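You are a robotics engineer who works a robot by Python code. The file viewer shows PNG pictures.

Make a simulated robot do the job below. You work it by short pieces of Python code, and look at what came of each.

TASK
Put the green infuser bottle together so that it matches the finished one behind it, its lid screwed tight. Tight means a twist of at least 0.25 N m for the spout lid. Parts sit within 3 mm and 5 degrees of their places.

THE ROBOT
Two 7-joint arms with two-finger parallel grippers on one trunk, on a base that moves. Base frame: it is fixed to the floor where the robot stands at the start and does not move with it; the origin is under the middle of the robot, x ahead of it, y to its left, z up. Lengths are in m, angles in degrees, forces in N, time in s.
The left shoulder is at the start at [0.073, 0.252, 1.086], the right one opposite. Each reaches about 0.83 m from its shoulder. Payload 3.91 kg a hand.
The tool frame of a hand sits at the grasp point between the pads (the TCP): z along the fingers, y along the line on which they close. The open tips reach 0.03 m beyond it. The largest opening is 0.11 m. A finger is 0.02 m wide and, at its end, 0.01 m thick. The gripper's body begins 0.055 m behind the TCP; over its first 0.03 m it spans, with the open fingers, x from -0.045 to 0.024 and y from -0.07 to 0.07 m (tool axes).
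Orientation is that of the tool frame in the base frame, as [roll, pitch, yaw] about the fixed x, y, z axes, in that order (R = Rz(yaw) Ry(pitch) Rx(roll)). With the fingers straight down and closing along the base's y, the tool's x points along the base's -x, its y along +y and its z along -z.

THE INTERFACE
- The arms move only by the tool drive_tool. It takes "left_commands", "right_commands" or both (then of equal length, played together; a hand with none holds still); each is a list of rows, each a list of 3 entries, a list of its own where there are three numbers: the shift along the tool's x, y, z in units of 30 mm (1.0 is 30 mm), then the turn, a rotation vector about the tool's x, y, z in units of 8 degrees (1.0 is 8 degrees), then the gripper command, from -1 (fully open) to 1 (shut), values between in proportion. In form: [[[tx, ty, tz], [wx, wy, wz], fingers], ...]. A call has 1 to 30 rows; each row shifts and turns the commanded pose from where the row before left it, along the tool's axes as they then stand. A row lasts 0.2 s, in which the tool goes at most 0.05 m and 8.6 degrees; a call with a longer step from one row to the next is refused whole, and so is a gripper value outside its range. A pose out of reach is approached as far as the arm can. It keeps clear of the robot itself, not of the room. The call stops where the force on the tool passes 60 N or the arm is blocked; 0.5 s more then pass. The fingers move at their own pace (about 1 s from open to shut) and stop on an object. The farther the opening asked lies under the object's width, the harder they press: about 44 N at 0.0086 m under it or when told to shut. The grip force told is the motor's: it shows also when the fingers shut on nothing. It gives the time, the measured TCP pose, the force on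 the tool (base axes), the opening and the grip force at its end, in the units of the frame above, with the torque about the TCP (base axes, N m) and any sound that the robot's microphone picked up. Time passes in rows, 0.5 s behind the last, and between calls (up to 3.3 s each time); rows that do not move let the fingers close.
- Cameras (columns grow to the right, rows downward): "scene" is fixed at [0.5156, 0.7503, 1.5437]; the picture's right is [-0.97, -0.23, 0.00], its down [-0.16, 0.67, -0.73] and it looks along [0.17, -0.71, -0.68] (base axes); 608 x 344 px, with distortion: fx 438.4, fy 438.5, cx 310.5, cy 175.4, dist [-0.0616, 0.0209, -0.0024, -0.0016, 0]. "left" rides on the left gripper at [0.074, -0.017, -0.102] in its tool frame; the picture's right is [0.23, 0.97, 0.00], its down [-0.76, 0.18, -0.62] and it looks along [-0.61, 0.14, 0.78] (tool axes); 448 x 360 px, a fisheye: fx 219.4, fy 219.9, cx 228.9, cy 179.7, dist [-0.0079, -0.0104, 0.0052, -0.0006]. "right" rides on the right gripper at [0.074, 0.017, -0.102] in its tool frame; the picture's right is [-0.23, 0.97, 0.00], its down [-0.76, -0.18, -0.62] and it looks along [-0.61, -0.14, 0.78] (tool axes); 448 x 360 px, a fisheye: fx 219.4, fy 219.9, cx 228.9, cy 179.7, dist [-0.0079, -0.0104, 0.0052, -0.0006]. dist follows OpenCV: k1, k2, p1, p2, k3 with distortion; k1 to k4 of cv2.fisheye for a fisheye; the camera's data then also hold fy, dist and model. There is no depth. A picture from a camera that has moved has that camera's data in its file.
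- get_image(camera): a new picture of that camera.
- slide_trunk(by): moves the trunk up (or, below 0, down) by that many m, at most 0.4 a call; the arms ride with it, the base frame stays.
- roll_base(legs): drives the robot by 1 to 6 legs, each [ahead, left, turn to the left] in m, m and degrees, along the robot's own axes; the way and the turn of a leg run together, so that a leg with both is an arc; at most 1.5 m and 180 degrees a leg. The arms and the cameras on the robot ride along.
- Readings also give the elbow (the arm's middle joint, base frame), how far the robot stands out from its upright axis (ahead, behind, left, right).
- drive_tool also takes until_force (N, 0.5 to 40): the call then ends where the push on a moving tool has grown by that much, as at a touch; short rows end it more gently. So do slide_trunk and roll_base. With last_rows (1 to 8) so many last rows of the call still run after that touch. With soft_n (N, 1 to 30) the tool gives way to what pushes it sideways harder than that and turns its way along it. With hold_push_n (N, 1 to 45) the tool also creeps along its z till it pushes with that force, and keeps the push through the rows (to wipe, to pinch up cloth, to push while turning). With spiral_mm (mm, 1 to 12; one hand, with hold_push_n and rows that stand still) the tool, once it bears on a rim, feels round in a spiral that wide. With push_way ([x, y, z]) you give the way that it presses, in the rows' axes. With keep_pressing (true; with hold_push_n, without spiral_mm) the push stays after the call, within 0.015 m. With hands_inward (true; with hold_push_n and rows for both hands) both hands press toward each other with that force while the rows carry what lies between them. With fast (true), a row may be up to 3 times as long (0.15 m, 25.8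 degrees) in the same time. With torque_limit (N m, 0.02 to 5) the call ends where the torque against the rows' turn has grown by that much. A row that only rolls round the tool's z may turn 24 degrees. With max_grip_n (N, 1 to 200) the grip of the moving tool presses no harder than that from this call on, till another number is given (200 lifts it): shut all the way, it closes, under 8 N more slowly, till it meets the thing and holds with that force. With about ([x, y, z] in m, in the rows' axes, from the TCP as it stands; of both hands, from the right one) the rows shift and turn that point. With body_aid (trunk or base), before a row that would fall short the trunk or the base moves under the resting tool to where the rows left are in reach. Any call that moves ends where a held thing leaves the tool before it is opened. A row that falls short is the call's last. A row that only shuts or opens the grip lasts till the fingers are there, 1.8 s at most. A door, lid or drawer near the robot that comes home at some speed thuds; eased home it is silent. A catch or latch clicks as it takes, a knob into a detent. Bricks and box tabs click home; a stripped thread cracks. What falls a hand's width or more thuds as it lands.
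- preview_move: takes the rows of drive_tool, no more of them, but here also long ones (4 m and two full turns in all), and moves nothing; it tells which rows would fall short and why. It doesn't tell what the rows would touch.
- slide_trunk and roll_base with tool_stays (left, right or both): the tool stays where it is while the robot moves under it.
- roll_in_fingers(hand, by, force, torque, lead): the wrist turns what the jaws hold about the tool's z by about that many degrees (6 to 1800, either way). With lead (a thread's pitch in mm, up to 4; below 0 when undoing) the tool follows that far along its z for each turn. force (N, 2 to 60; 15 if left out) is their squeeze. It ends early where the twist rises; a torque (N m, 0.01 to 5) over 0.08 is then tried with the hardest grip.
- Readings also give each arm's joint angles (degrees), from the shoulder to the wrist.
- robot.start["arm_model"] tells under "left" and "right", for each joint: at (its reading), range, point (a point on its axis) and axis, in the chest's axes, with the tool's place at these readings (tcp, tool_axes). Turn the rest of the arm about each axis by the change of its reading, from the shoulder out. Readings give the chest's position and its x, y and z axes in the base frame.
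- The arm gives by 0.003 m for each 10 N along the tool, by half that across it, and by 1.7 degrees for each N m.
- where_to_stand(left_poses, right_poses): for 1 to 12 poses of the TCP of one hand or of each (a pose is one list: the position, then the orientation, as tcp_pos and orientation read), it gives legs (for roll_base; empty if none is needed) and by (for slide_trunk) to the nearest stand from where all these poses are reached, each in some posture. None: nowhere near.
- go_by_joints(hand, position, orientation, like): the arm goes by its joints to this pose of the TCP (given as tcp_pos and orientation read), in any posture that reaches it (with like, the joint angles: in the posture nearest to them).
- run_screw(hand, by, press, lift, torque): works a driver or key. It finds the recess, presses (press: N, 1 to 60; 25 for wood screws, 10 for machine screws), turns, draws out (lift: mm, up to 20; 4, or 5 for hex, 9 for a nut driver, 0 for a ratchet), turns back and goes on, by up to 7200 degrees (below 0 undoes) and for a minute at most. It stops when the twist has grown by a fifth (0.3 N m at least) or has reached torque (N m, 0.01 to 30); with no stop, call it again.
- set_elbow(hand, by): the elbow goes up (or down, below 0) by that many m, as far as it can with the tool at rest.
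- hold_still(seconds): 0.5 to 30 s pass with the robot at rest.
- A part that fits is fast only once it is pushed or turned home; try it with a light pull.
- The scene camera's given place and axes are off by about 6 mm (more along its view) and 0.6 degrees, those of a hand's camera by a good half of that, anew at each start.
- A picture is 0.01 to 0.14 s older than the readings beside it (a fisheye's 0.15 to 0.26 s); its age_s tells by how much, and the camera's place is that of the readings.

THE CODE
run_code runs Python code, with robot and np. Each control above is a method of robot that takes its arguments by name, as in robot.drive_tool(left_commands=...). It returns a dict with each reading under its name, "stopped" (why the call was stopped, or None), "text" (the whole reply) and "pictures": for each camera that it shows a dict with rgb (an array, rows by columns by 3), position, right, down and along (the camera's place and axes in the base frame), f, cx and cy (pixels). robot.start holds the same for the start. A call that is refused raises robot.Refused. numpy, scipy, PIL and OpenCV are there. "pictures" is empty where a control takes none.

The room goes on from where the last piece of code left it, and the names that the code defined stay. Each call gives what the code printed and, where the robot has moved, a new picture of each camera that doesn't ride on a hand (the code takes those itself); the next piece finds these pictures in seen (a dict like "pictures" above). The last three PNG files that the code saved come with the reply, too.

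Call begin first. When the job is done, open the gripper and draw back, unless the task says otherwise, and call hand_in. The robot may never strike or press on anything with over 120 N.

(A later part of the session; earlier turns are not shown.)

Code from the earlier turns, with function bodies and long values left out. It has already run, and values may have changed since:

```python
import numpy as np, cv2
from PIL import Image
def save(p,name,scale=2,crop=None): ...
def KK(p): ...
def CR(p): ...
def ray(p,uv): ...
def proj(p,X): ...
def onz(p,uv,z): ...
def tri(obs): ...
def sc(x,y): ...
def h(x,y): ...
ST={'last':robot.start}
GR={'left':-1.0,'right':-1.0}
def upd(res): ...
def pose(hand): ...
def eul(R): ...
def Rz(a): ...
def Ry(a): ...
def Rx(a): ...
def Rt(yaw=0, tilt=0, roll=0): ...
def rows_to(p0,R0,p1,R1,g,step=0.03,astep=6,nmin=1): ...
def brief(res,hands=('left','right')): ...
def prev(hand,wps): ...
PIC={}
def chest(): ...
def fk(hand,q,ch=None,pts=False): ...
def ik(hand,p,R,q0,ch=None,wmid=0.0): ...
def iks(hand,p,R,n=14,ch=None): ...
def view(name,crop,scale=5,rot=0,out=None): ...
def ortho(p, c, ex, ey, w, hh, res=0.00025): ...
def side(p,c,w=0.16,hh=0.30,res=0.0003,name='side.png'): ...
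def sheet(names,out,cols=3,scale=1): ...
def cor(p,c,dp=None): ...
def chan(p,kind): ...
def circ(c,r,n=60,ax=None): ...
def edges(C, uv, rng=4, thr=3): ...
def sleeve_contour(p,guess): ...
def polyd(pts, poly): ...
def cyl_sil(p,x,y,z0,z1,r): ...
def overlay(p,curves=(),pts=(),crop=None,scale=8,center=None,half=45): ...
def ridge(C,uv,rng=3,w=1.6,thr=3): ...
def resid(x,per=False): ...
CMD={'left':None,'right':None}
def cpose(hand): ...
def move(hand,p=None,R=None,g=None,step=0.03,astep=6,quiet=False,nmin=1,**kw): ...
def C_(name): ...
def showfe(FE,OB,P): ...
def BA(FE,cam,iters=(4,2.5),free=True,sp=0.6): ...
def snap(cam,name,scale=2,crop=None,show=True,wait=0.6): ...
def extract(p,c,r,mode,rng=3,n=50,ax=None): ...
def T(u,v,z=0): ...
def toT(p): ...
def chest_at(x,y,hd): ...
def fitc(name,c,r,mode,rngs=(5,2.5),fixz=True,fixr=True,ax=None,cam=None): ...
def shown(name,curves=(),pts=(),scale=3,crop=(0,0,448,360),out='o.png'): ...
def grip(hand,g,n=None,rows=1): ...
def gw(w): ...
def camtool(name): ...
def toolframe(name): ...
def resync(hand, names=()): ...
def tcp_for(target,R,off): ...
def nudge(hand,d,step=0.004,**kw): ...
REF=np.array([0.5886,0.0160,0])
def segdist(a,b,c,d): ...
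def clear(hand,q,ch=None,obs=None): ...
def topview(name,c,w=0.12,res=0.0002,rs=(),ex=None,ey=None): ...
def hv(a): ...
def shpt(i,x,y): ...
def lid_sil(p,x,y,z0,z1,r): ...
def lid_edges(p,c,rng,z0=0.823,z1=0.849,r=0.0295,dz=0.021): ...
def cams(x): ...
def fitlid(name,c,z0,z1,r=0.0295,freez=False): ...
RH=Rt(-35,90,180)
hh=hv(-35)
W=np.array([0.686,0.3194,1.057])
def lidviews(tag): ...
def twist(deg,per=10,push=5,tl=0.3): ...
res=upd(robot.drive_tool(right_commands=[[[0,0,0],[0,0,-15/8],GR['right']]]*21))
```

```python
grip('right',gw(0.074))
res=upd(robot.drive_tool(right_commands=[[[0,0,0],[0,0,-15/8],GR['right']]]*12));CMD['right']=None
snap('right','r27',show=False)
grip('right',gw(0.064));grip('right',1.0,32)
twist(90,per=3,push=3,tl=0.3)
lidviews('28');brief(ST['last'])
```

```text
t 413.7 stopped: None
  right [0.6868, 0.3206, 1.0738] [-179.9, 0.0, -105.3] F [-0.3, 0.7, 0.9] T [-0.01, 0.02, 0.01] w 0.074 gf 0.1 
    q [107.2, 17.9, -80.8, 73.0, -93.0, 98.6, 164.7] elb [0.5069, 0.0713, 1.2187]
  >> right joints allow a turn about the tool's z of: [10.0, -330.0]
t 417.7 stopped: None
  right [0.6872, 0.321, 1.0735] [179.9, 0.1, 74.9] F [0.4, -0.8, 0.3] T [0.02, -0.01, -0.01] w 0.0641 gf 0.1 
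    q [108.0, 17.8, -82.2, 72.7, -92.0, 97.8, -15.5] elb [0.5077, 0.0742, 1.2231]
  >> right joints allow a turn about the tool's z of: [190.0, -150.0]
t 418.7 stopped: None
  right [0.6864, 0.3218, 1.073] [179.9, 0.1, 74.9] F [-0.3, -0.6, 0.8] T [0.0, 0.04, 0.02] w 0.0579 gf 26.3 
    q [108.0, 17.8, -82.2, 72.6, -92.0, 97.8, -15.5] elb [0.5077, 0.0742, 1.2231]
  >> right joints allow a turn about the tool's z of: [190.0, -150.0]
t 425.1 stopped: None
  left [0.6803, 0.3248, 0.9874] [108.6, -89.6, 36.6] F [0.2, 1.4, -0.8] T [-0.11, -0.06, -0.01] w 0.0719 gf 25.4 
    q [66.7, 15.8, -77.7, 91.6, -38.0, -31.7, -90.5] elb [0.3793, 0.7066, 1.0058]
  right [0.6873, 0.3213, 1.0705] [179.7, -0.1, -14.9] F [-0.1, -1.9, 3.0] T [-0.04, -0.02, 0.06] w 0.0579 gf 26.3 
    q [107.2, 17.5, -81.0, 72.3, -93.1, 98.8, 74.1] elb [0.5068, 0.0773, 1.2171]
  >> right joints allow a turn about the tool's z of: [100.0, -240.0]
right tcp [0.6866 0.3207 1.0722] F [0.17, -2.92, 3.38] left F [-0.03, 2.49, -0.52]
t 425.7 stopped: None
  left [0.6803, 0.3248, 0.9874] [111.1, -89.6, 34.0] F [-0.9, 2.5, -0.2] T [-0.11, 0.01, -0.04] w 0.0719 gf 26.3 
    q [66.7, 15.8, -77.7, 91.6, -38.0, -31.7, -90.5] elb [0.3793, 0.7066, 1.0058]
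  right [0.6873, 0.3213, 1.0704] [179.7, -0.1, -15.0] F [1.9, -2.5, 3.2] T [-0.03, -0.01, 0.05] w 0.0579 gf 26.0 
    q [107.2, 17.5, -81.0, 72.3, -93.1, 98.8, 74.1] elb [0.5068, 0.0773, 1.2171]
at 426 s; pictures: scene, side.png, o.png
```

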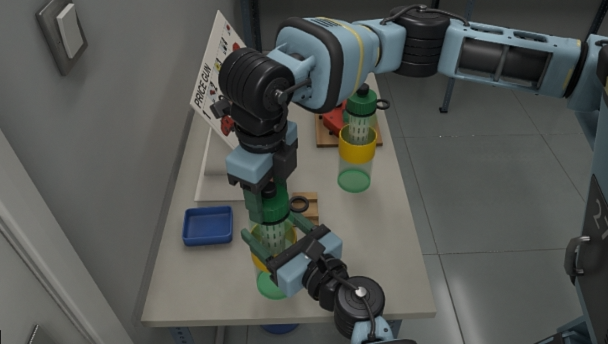

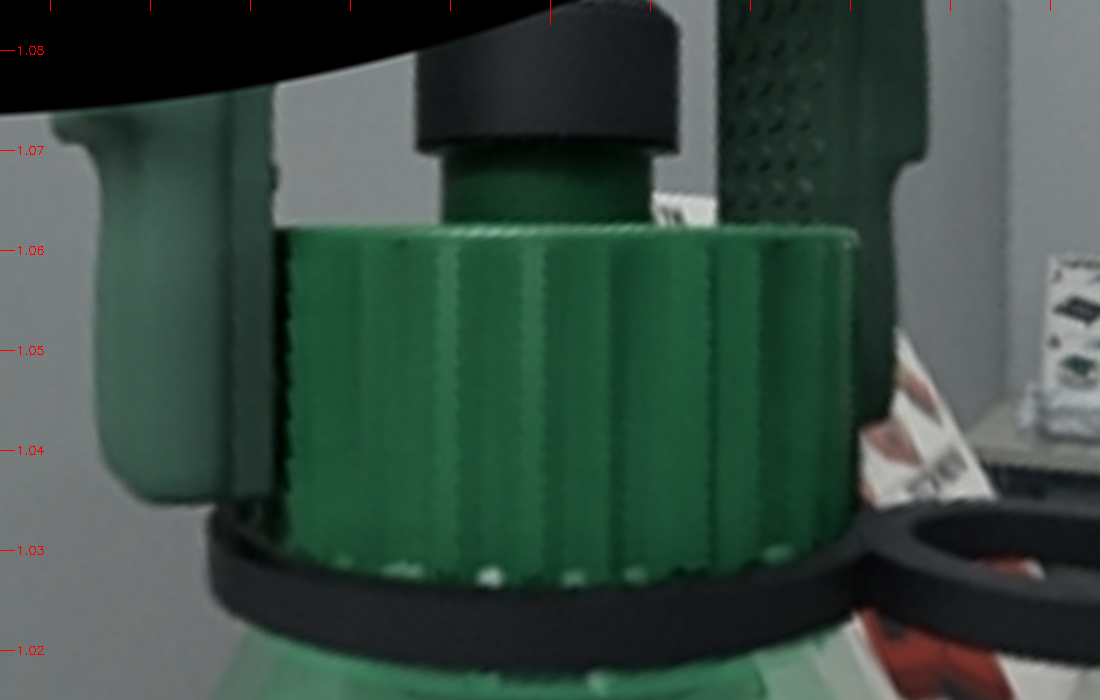

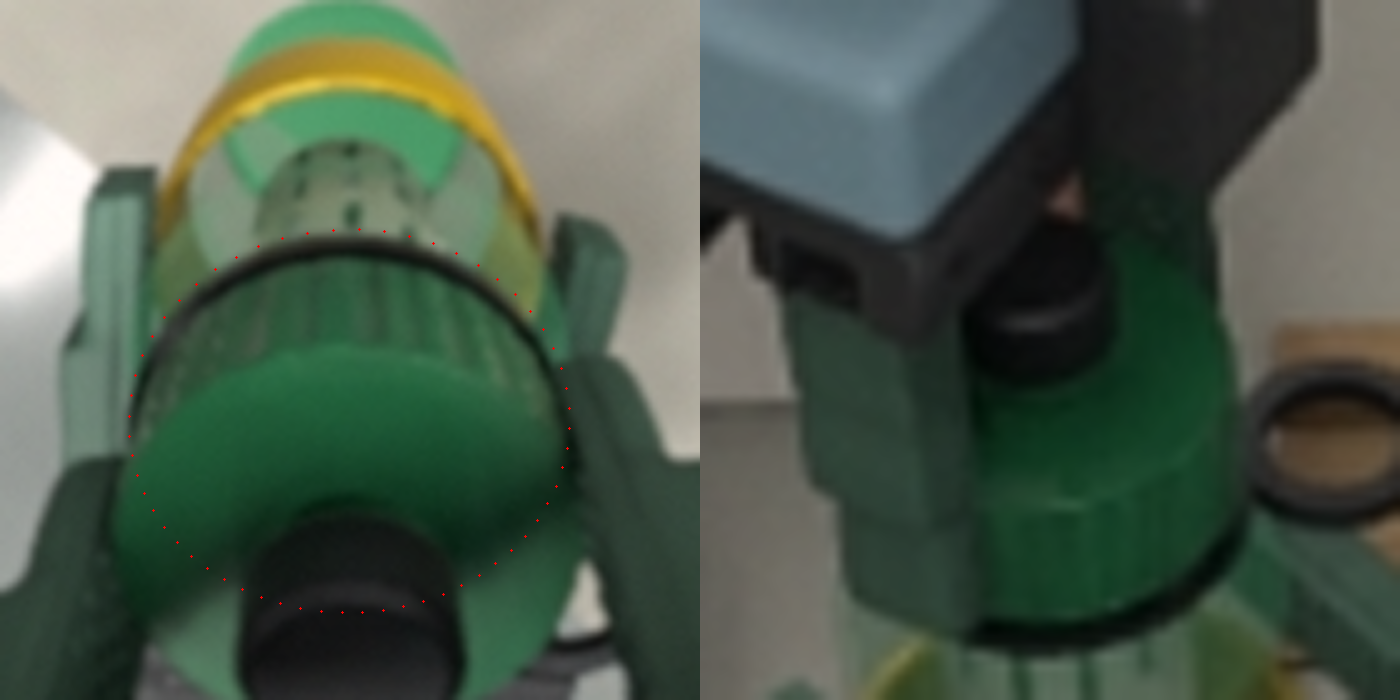

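```python
twist(60,per=2,push=3,tl=0.3)
lidviews('29');brief(ST['last'])
```

```text
t 428.6 stopped: stopped in row 12 (right hand): the torque grew by the amount asked; the commanded pose is now the measured one
  left [0.6802, 0.325, 0.988] [104.6, -89.5, 40.2] F [-0.4, 0.6, -0.3] T [0.0, 0.01, 0.14] w 0.0719 gf 26.6 
    q [66.7, 15.9, -77.6, 91.7, -38.0, -31.5, -90.4] elb [0.3793, 0.7066, 1.0058]
  right [0.687, 0.3213, 1.0703] [179.8, -0.1, -36.4] F [0.3, -0.1, 0.4] T [0.04, -0.02, -0.16] w 0.0579 gf 26.0 
    q [107.0, 17.5, -80.6, 72.4, -93.4, 99.0, 95.7] elb [0.5064, 0.0743, 1.2136]
  >> right joints allow a turn about the tool's z of: [80.0, -260.0]
  >> stopped in row 12 (right hand): the torque grew by the amount asked; the commanded pose is now the measured one
right tcp [0.6855 0.3199 1.0733] F [0.26, -0.06, -0.24] left F [0.18, 0.33, -0.49]
t 429.2 stopped: None
  left [0.6802, 0.325, 0.988] [107.3, -89.4, 37.5] F [0.1, 0.4, -0.3] T [0.02, 0.01, 0.17] w 0.0719 gf 26.4 
    q [66.7, 15.9, -77.7, 91.7, -38.0, -31.5, -90.4] elb [0.3793, 0.7066, 1.0058]
  right [0.687, 0.3212, 1.0703] [179.8, -0.1, -36.4] F [-0.2, 0.0, -1.4] T [0.03, -0.02, -0.21] w 0.0579 gf 26.7 
    q [106.9, 17.5, -80.6, 72.4, -93.3, 99.0, 95.6] elb [0.5064, 0.0743, 1.2136]
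at 429 s; pictures: scene, side.png, o.png
```

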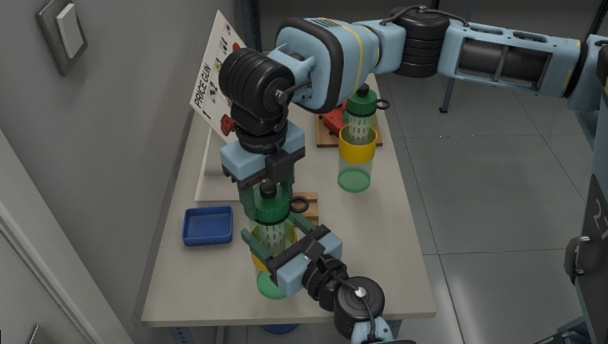

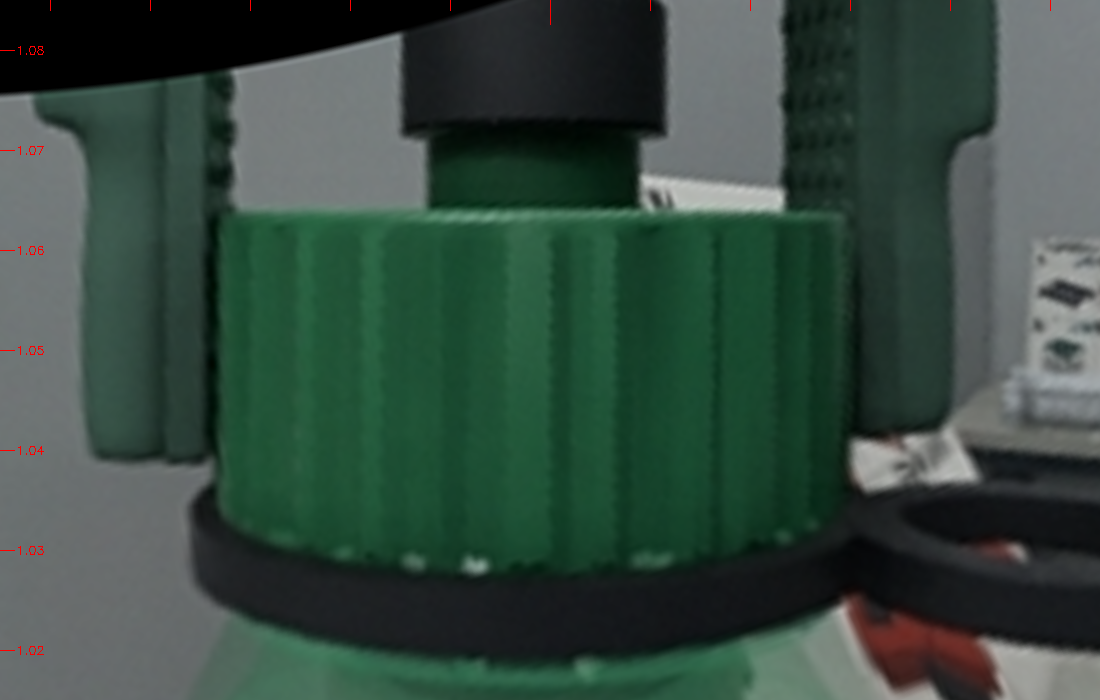

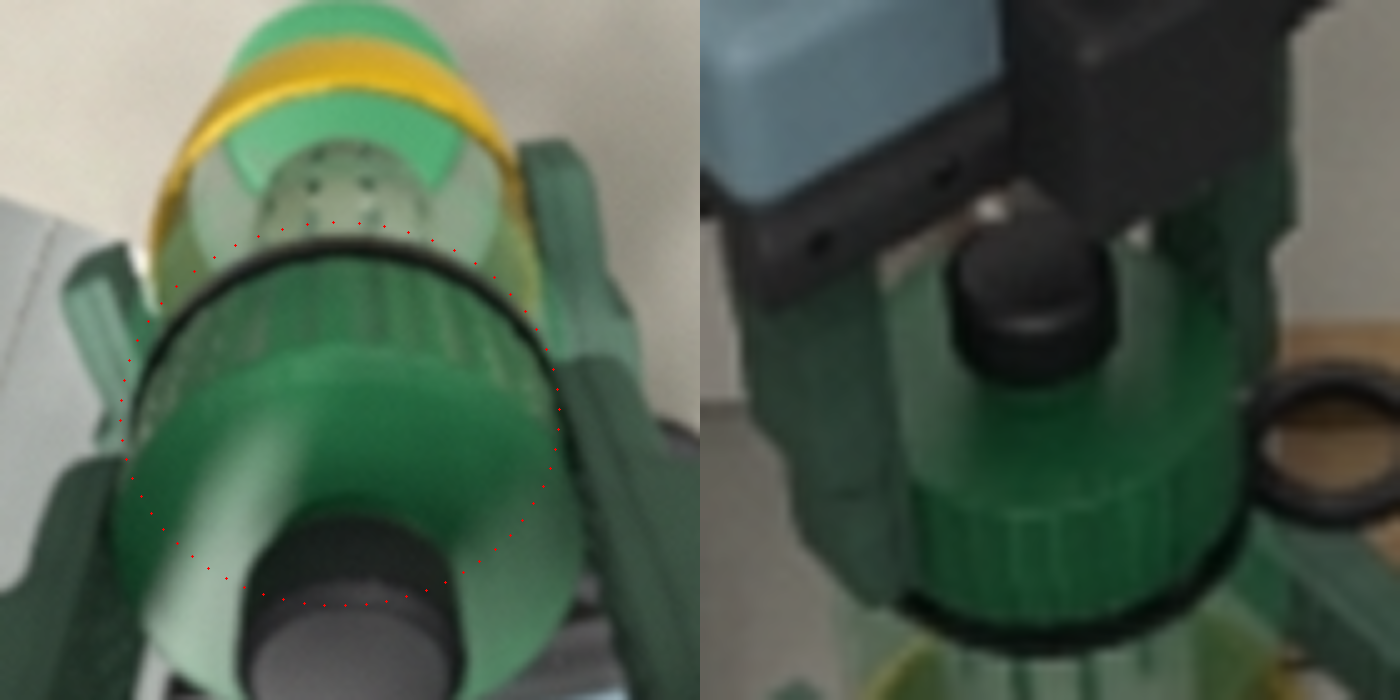

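```python
def tq(n=3):
    v=[]
    for i in range(n):
        r_=upd(robot.hold_still(seconds=0.5));v.append([r_['right_torque'][2],r_['left_torque'][2]])
    return np.mean(v,0)
for i in range(14):
    res=upd(robot.drive_tool(right_commands=[[[0,0,0],[0,0,0.25/8],GR['right']]]*2))
    t_=tq(2);ex=[l for l in res['text'].split('\n') if 'heard' in l]
    print(i,res['right_orientation'][2],res['right_joint angles'][6],t_,ST['last']['right_mean force'],ex)
    if (t_[0]-t_[1])/2>0.37 or ex: break
```

```text
0 -36.6 95.8 [-0.03  0.04] [-0.06, -0.02, 0.13] []
1 -36.9 96.1 [ 0.115 -0.135] [0.03, -0.1, 0.01] []
2 -37.2 96.3 [ 0.225 -0.235] [0.09, -0.07, -0.19] []
3 -37.6 96.7 [ 0.365 -0.305] [-0.29, 0.2, 0.22] []
4 -37.8 97.1 [ 0.345 -0.36 ] [-0.22, -0.15, 0.18] []
5 -38.7 97.8 [ 0.405 -0.4  ] [0.01, -0.04, -0.03] []
at 439 s; pictures: scene
```

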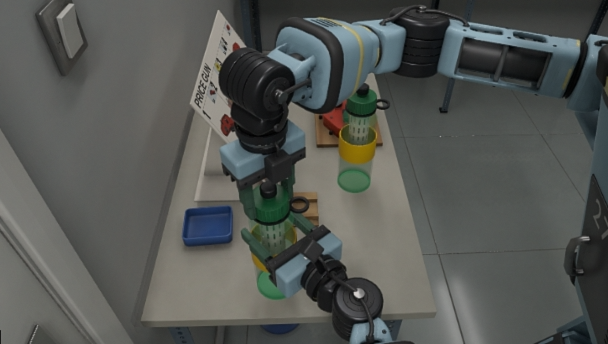

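```python
grip('right',gw(0.08));CMD['right']=None
nudge('right',[0,0,0.07],step=0.012)
lidviews('30')
move('right',[0.60,0.16,1.22],Rt(15,10,120),quiet=True)
move('right',[0.53,0.06,1.24],Rt(15,15,30),g=-1)
```

```text
t 440.5 stopped: None
  right [0.687, 0.3215, 1.0706] [179.8, -0.2, -39.2] F [0.7, -0.7, -0.5] T [-0.03, 0.04, 0.01] w 0.0801 gf 0.0 
    q [106.9, 17.5, -80.5, 72.3, -93.4, 99.1, 98.3] elb [0.5053, 0.0747, 1.2164]
  >> right joints allow a turn about the tool's z of: [70.0, -270.0]
t 442.2 stopped: None
  right [0.6865, 0.3196, 1.143] [179.8, -0.1, -39.2] F [-0.1, -0.3, 0.1] T [0.02, -0.02, 0.03] w 0.0801 gf 0.2 
    q [115.0, 16.3, -81.2, 68.7, -87.1, 103.2, 97.0] elb [0.5008, 0.083, 1.2636]
  >> right joints allow a turn about the tool's z of: [70.0, -270.0]
  err mm [-0.5 -1.9  2.4]
right tcp [0.6853 0.32   1.1429] F [0.07, -0.27, 0.01] left F [0.31, 0.35, -0.02]
t 450.8 stopped: None
  right [0.5281, 0.0605, 1.2412] [172.1, 12.8, 163.9] F [0.6, -0.1, -0.6] T [0.03, 0.04, 0.02] w 0.1099 gf 0.0 
    q [122.5, 69.7, -67.4, 118.7, -76.2, 108.0, -108.0] elb [0.3328, -0.1678, 1.2634]
  >> right joints allow a turn about the tool's z of: [280.0, -60.0]
  err mm [-1.9  0.5  1.2]
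at 451 s; pictures: scene, side.png, o.png
```

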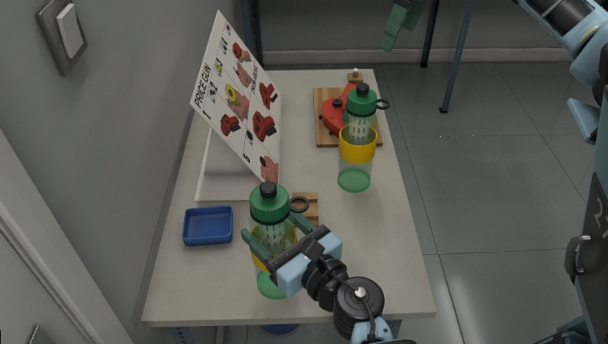

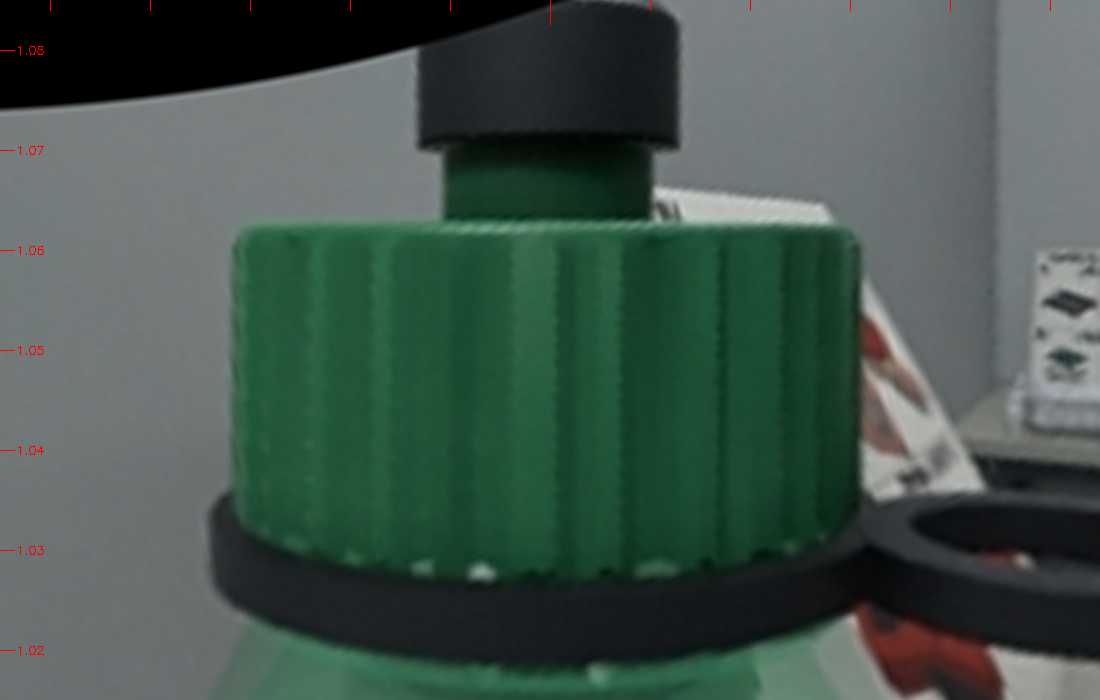

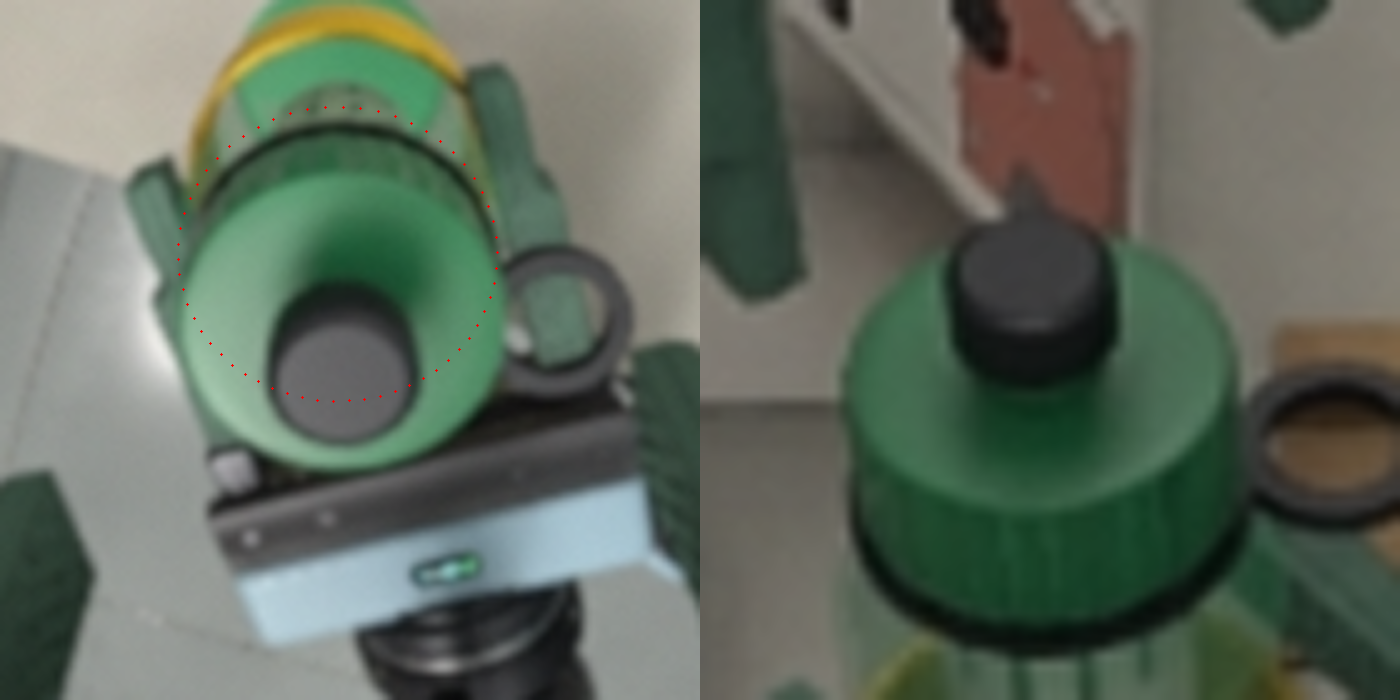

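```python
CMD['left']=None
p0,R0=pose('left');tgt=T(0.45,-0.075);print(tgt,'from start place',np.linalg.norm(tgt[:2]-[0.8613,0.368]))
dd=np.r_[tgt[:2]-W[:2],0]
r_=prev('left',[(p0+[0,0,0.015],RH),(p0+dd+[0,0,0.015],RH),(p0+dd+[0,0,-0.004],RH)])
iks('left',p0+dd,RH,3)
```

```text
[0.8411 0.3586 0.    ] from start place 0.022242132465122733
5 rows: every row is in reach
[ 82.   4. -84.  47. -93. -15. -18.] margin 27 elbow [0.4355 0.6404 1.0753]
[  67.   -3.  -44.   47.  -50.    7. -100.] margin 20 elbow [0.4029 0.6059 1.02  ]
at 451 s; pictures: scene
```

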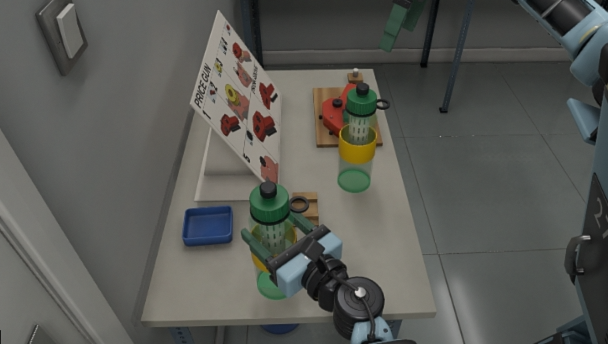

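```python
tr=[toT(onz(C_('a1'),(x/3,y/3),0.85)) for x,y in [(650,163),(700,250)]];print(tr)
assert max(t[1] for t in tr)<-0.125
move('left',p0+[0,0,0.015],RH,step=0.004,quiet=True)
move('left',p0+dd+[0,0,0.015],RH,step=0.008,until_force=4)
snap('left','g40',show=False)
nudge('left',[0,0,-0.008],step=0.003,quiet=True)
res=nudge('left',[0,0,-0.016],step=0.0008,until_force=3.5)
snap('left','g41',show=False);print(ST['last']['left_mean force'])
sheet(['g30','g40','g41'],'sh.png',3,1.3)
```

```text
[array([ 0.4741, -0.1599,  0.85  ]), array([ 0.3867, -0.1647,  0.85  ])]
t 459.1 stopped: None
  left [0.8367, 0.3642, 1.0026] [49.0, -89.8, 95.8] F [0.1, 0.1, -1.7] T [0.03, -0.01, 0.0] w 0.0719 gf 25.7 
    q [69.2, -0.9, -48.8, 50.3, -60.0, 3.5, -84.0] elb [0.4085, 0.6185, 1.022]
  >> left joints allow a turn about the tool's z of: [100.0, -360.0]
  err mm [ 1.5  0.2 -0.3]
t 463.3 stopped: stopped in row 11 (left hand): the force on the tool changed by as much as was asked; the commanded pose now lies on the row's line, as far along as the tool got
  left [0.8366, 0.3644, 0.9873] [67.8, -89.9, 77.4] F [1.4, 0.3, 1.9] T [0.01, 0.04, -0.02] w 0.0719 gf 25.8 
    q [66.5, -4.2, -40.8, 47.2, -61.7, 7.7, -90.9] elb [0.4014, 0.6033, 1.0153]
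  >> left joints allow a turn about the tool's z of: [90.0, -360.0]
  >> stopped in row 11 (left hand): the force on the tool changed by as much as was asked; the commanded pose now lies on the row's line, as far along as the tool got
  err mm [1.4 0.4 8.4]
[0.45, -0.05, 1.43]
at 464 s; pictures: scene, sh.png
```

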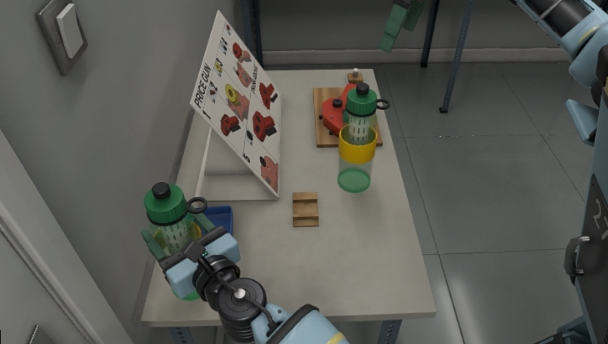

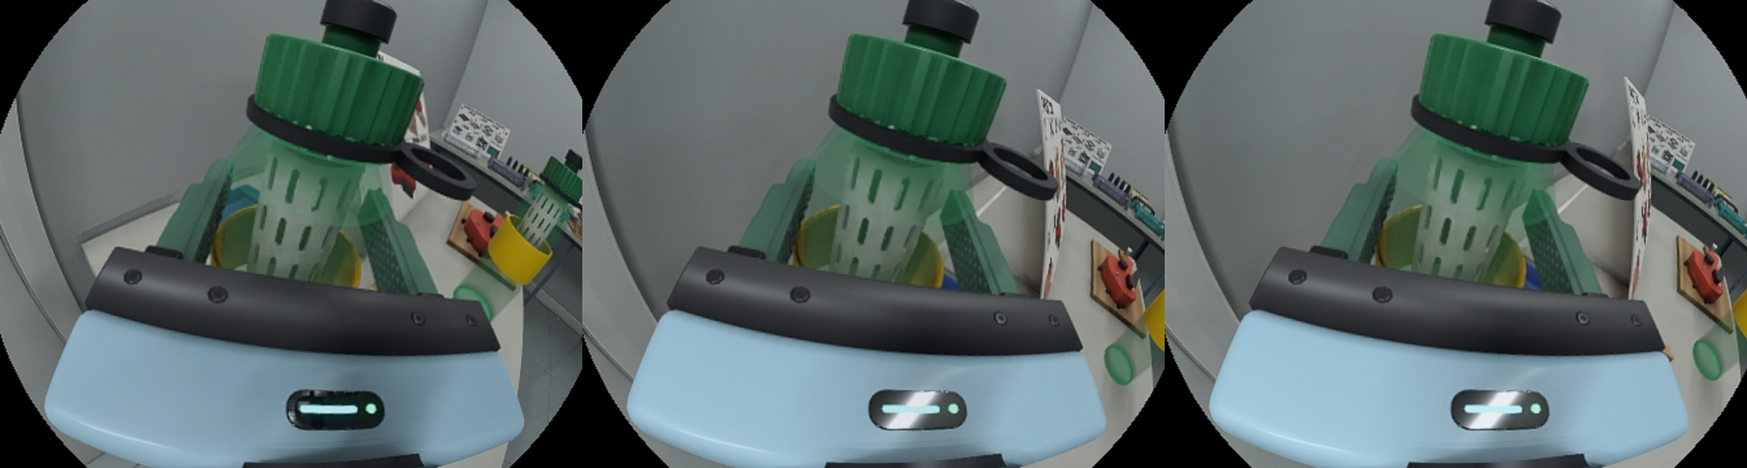

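```python
grip('left',gw(0.080));grip('left',gw(0.094))
CMD['left']=None;p0,R0=pose('left')
move('left',p0-0.06*hh,RH,step=0.004,until_force=3)
move('left',p0-0.14*hh+[0,0,0.005],RH,step=0.012,g=-1)
snap('left','h1',2)
c=fitc('h1',np.r_[tgt[:2],0.964],0.0388,'yrim',fixz=False);print(c[:3]);WF=c[0]
a=side(C_('h1'),np.r_[WF[:2],0.96],w=0.15,hh=0.28,name=None);b=side(C_('l7'),[0.5886,0.0145,0.96],w=0.15,hh=0.28,name=None)
Image.fromarray(np.hstack([a,b])).save('side.png')
```

```text
t 464.5 stopped: None
  left [0.8355, 0.3654, 0.9866] [77.8, -90.0, 67.3] F [-0.3, 0.3, 0.2] T [0.03, -0.02, 0.01] w 0.0797 gf 0.0 
    q [66.4, -3.8, -41.3, 47.7, -61.7, 7.5, -90.4] elb [0.4024, 0.6013, 1.0135]
  >> left joints allow a turn about the tool's z of: [90.0, -360.0]
t 465.1 stopped: None
  left [0.8355, 0.3652, 0.9866] [80.3, -90.0, 64.8] F [0.1, -0.8, -0.4] T [0.02, -0.01, 0.01] w 0.0937 gf 0.0 
    q [66.3, -3.8, -41.3, 47.6, -61.7, 7.5, -90.4] elb [0.4024, 0.6013, 1.0135]
  >> left joints allow a turn about the tool's z of: [90.0, -360.0]
t 468.5 stopped: None
  left [0.7861, 0.3991, 0.99] [80.1, -90.0, 65.0] F [-0.7, -0.9, 0.4] T [0.0, 0.0, 0.01] w 0.0937 gf 0.1 
    q [68.5, 14.7, -65.4, 70.7, -50.6, -9.0, -78.4] elb [0.3928, 0.7024, 1.0203]
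  >> left joints allow a turn about the tool's z of: [160.0, -320.0]
  err mm [-0.3 -0.5  3.4]
t 470.3 stopped: None
  left [0.721, 0.4456, 0.9931] [72.0, -89.9, 72.8] F [0.2, -0.4, 0.3] T [-0.03, 0.02, -0.02] w 0.1099 gf 0.1 
    q [67.3, 29.6, -71.9, 91.5, -43.4, -17.6, -80.2] elb [0.3619, 0.7825, 1.0248]
  >> left joints allow a turn about the tool's z of: [150.0, -300.0]
  err mm [0.2 0.1 1.5]
(array([0.8403, 0.3624, 0.9665]), 0.0388, 0.21)
at 471 s; pictures: scene, h1.png, side.png
```

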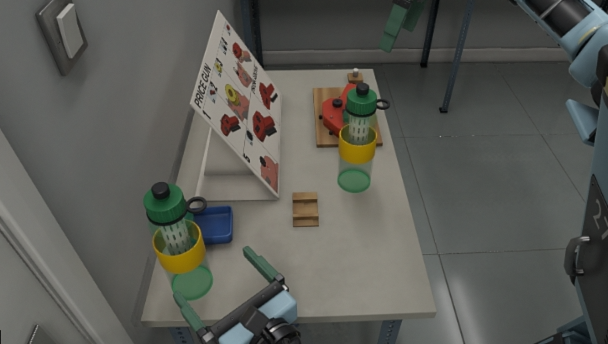

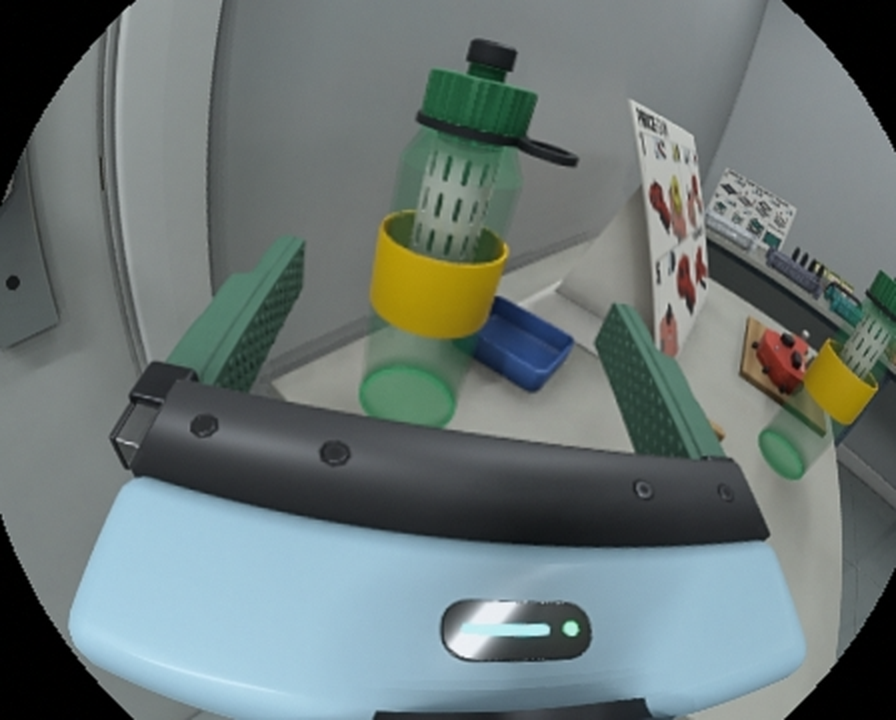

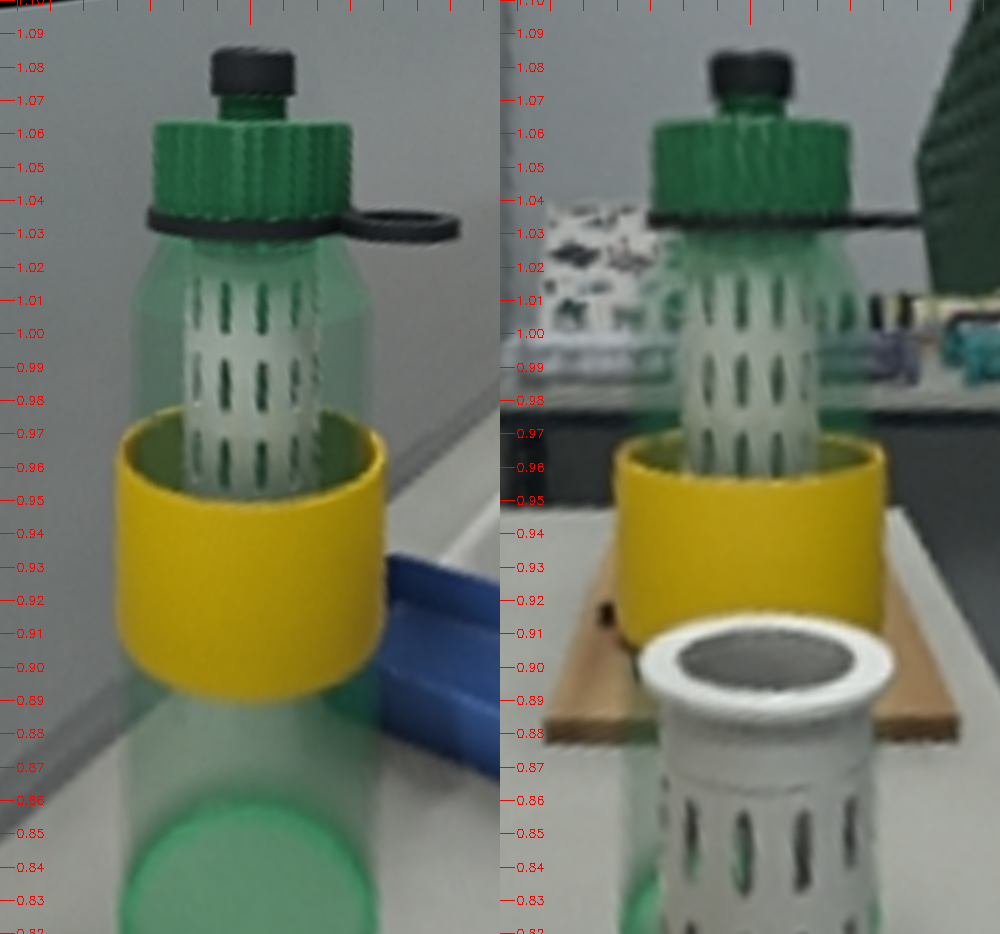

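```python
RV=Rt(-65,90,180);pv=np.r_[REF[:2],0.993]-0.147*hv(-65)
wps=[([0.62,0.40,1.0],Rt(-45,90,180)),(pv,RV)]
r_=prev('left',wps)
if 'every row' in r_['text']:
    for p_,R_ in wps: move('left',p_,R_,step=0.02,quiet=True)
    snap('left','h2',show=False)
    c2=fitc('h2',np.r_[REF[:2],0.964],0.0388,'yrim',fixz=False);print(c2[:3])
    def lateral(name,c):
        return fitc(name,c,0.0388,'yrim',fixz=False)[0]
    ims=[side(C_(n),np.r_[cc[:2],0.99],w=0.12,hh=0.21,res=0.0002,name=None) for n,cc in [('h1',WF),('h2',c2[0])]]
    Image.fromarray(np.hstack(ims)).save('side.png');print(PIC['h1']['position'],PIC['h2']['position'])
```

```text
6 rows: every row is in reach
(array([0.5891, 0.0172, 0.965 ]), 0.0388, 0.33)
[0.6471 0.5177 1.0681] [0.5023 0.2497 1.0676]
at 476 s; pictures: scene, side.png
```

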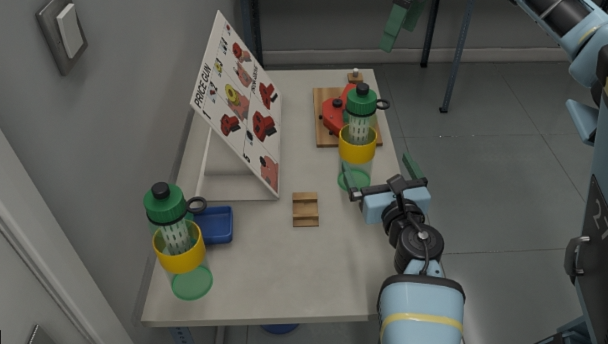

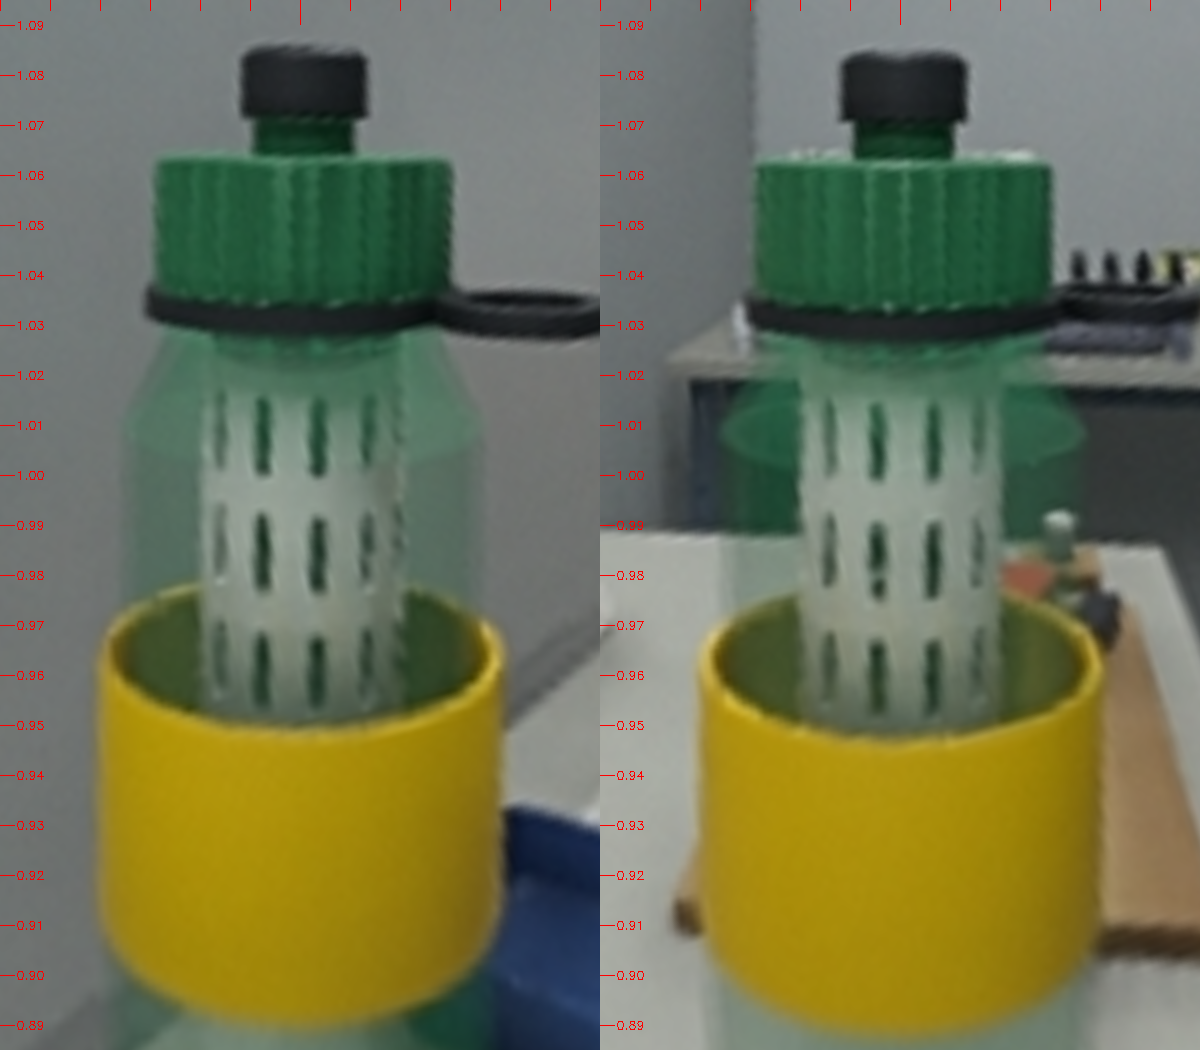

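```python
move('left',[0.54,0.27,1.02],Rt(-55,90,180),step=0.02,quiet=True)
move('left',[0.56,0.48,1.08],Rt(-35,75,180),step=0.02)
upd(robot.hold_still(seconds=2));brief(ST['last'])
snap('scene','SF',show=False,wait=0)
Image.fromarray(np.hstack([overlay(PIC[n],crop=(20,0,450,340),scale=2) for n in ['S0','SF']])).save('o.png')
```

```text
t 481.1 stopped: None
  left [0.5613, 0.4812, 1.0829] [179.4, -75.0, -34.6] F [0.4, 0.2, 0.5] T [0.01, 0.02, 0.01] w 0.1099 gf 0.0 
    q [92.9, 52.1, -92.8, 137.0, 1.4, -46.6, -100.0] elb [0.3352, 0.8828, 1.1566]
  >> left joints allow a turn about the tool's z of: [120.0, -300.0]
  err mm [1.3 1.2 2.9]
t 483.1 stopped: None
  left [0.5613, 0.4811, 1.0831] [179.5, -75.0, -34.6] F [-0.5, -1.0, -0.1] T [0.02, 0.0, -0.02] w 0.1099 gf 0.2 
    q [92.9, 52.0, -92.8, 137.0, 1.4, -46.6, -100.0] elb [0.3352, 0.8828, 1.1566]
  right [0.5283, 0.0607, 1.2411] [172.2, 12.8, 163.9] F [0.2, 0.3, 1.0] T [-0.01, 0.01, 0.0] w 0.1099 gf 0.3 
    q [122.9, 69.6, -67.1, 118.6, -76.0, 108.4, -107.9] elb [0.3335, -0.1691, 1.2642]
at 483 s; pictures: scene, o.png
```

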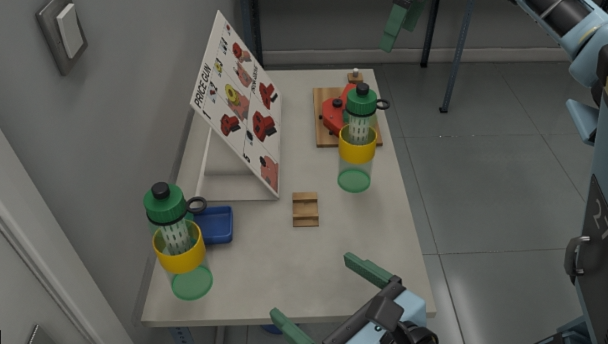

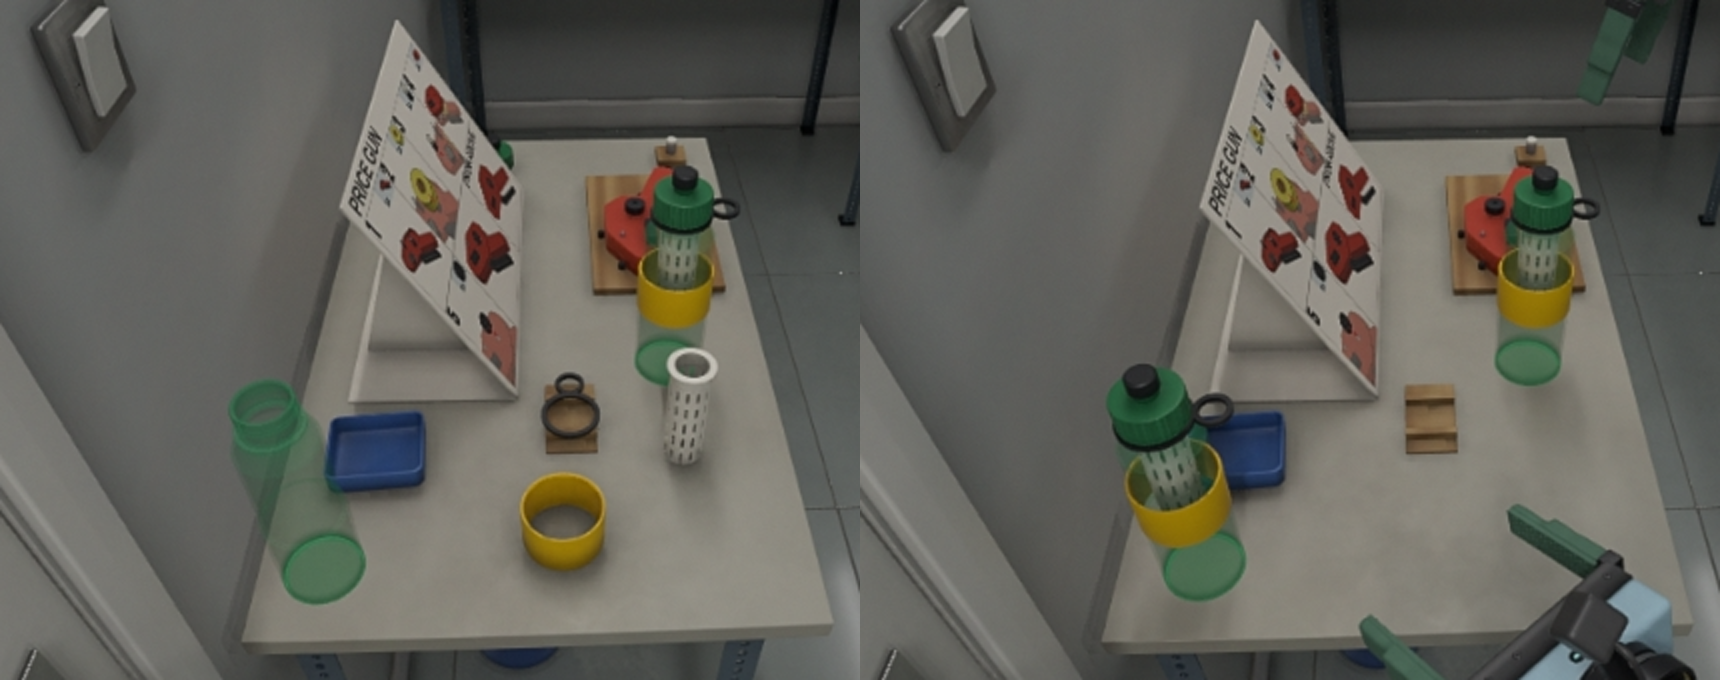

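Request:
hand_in()

```text
Handed in.
```

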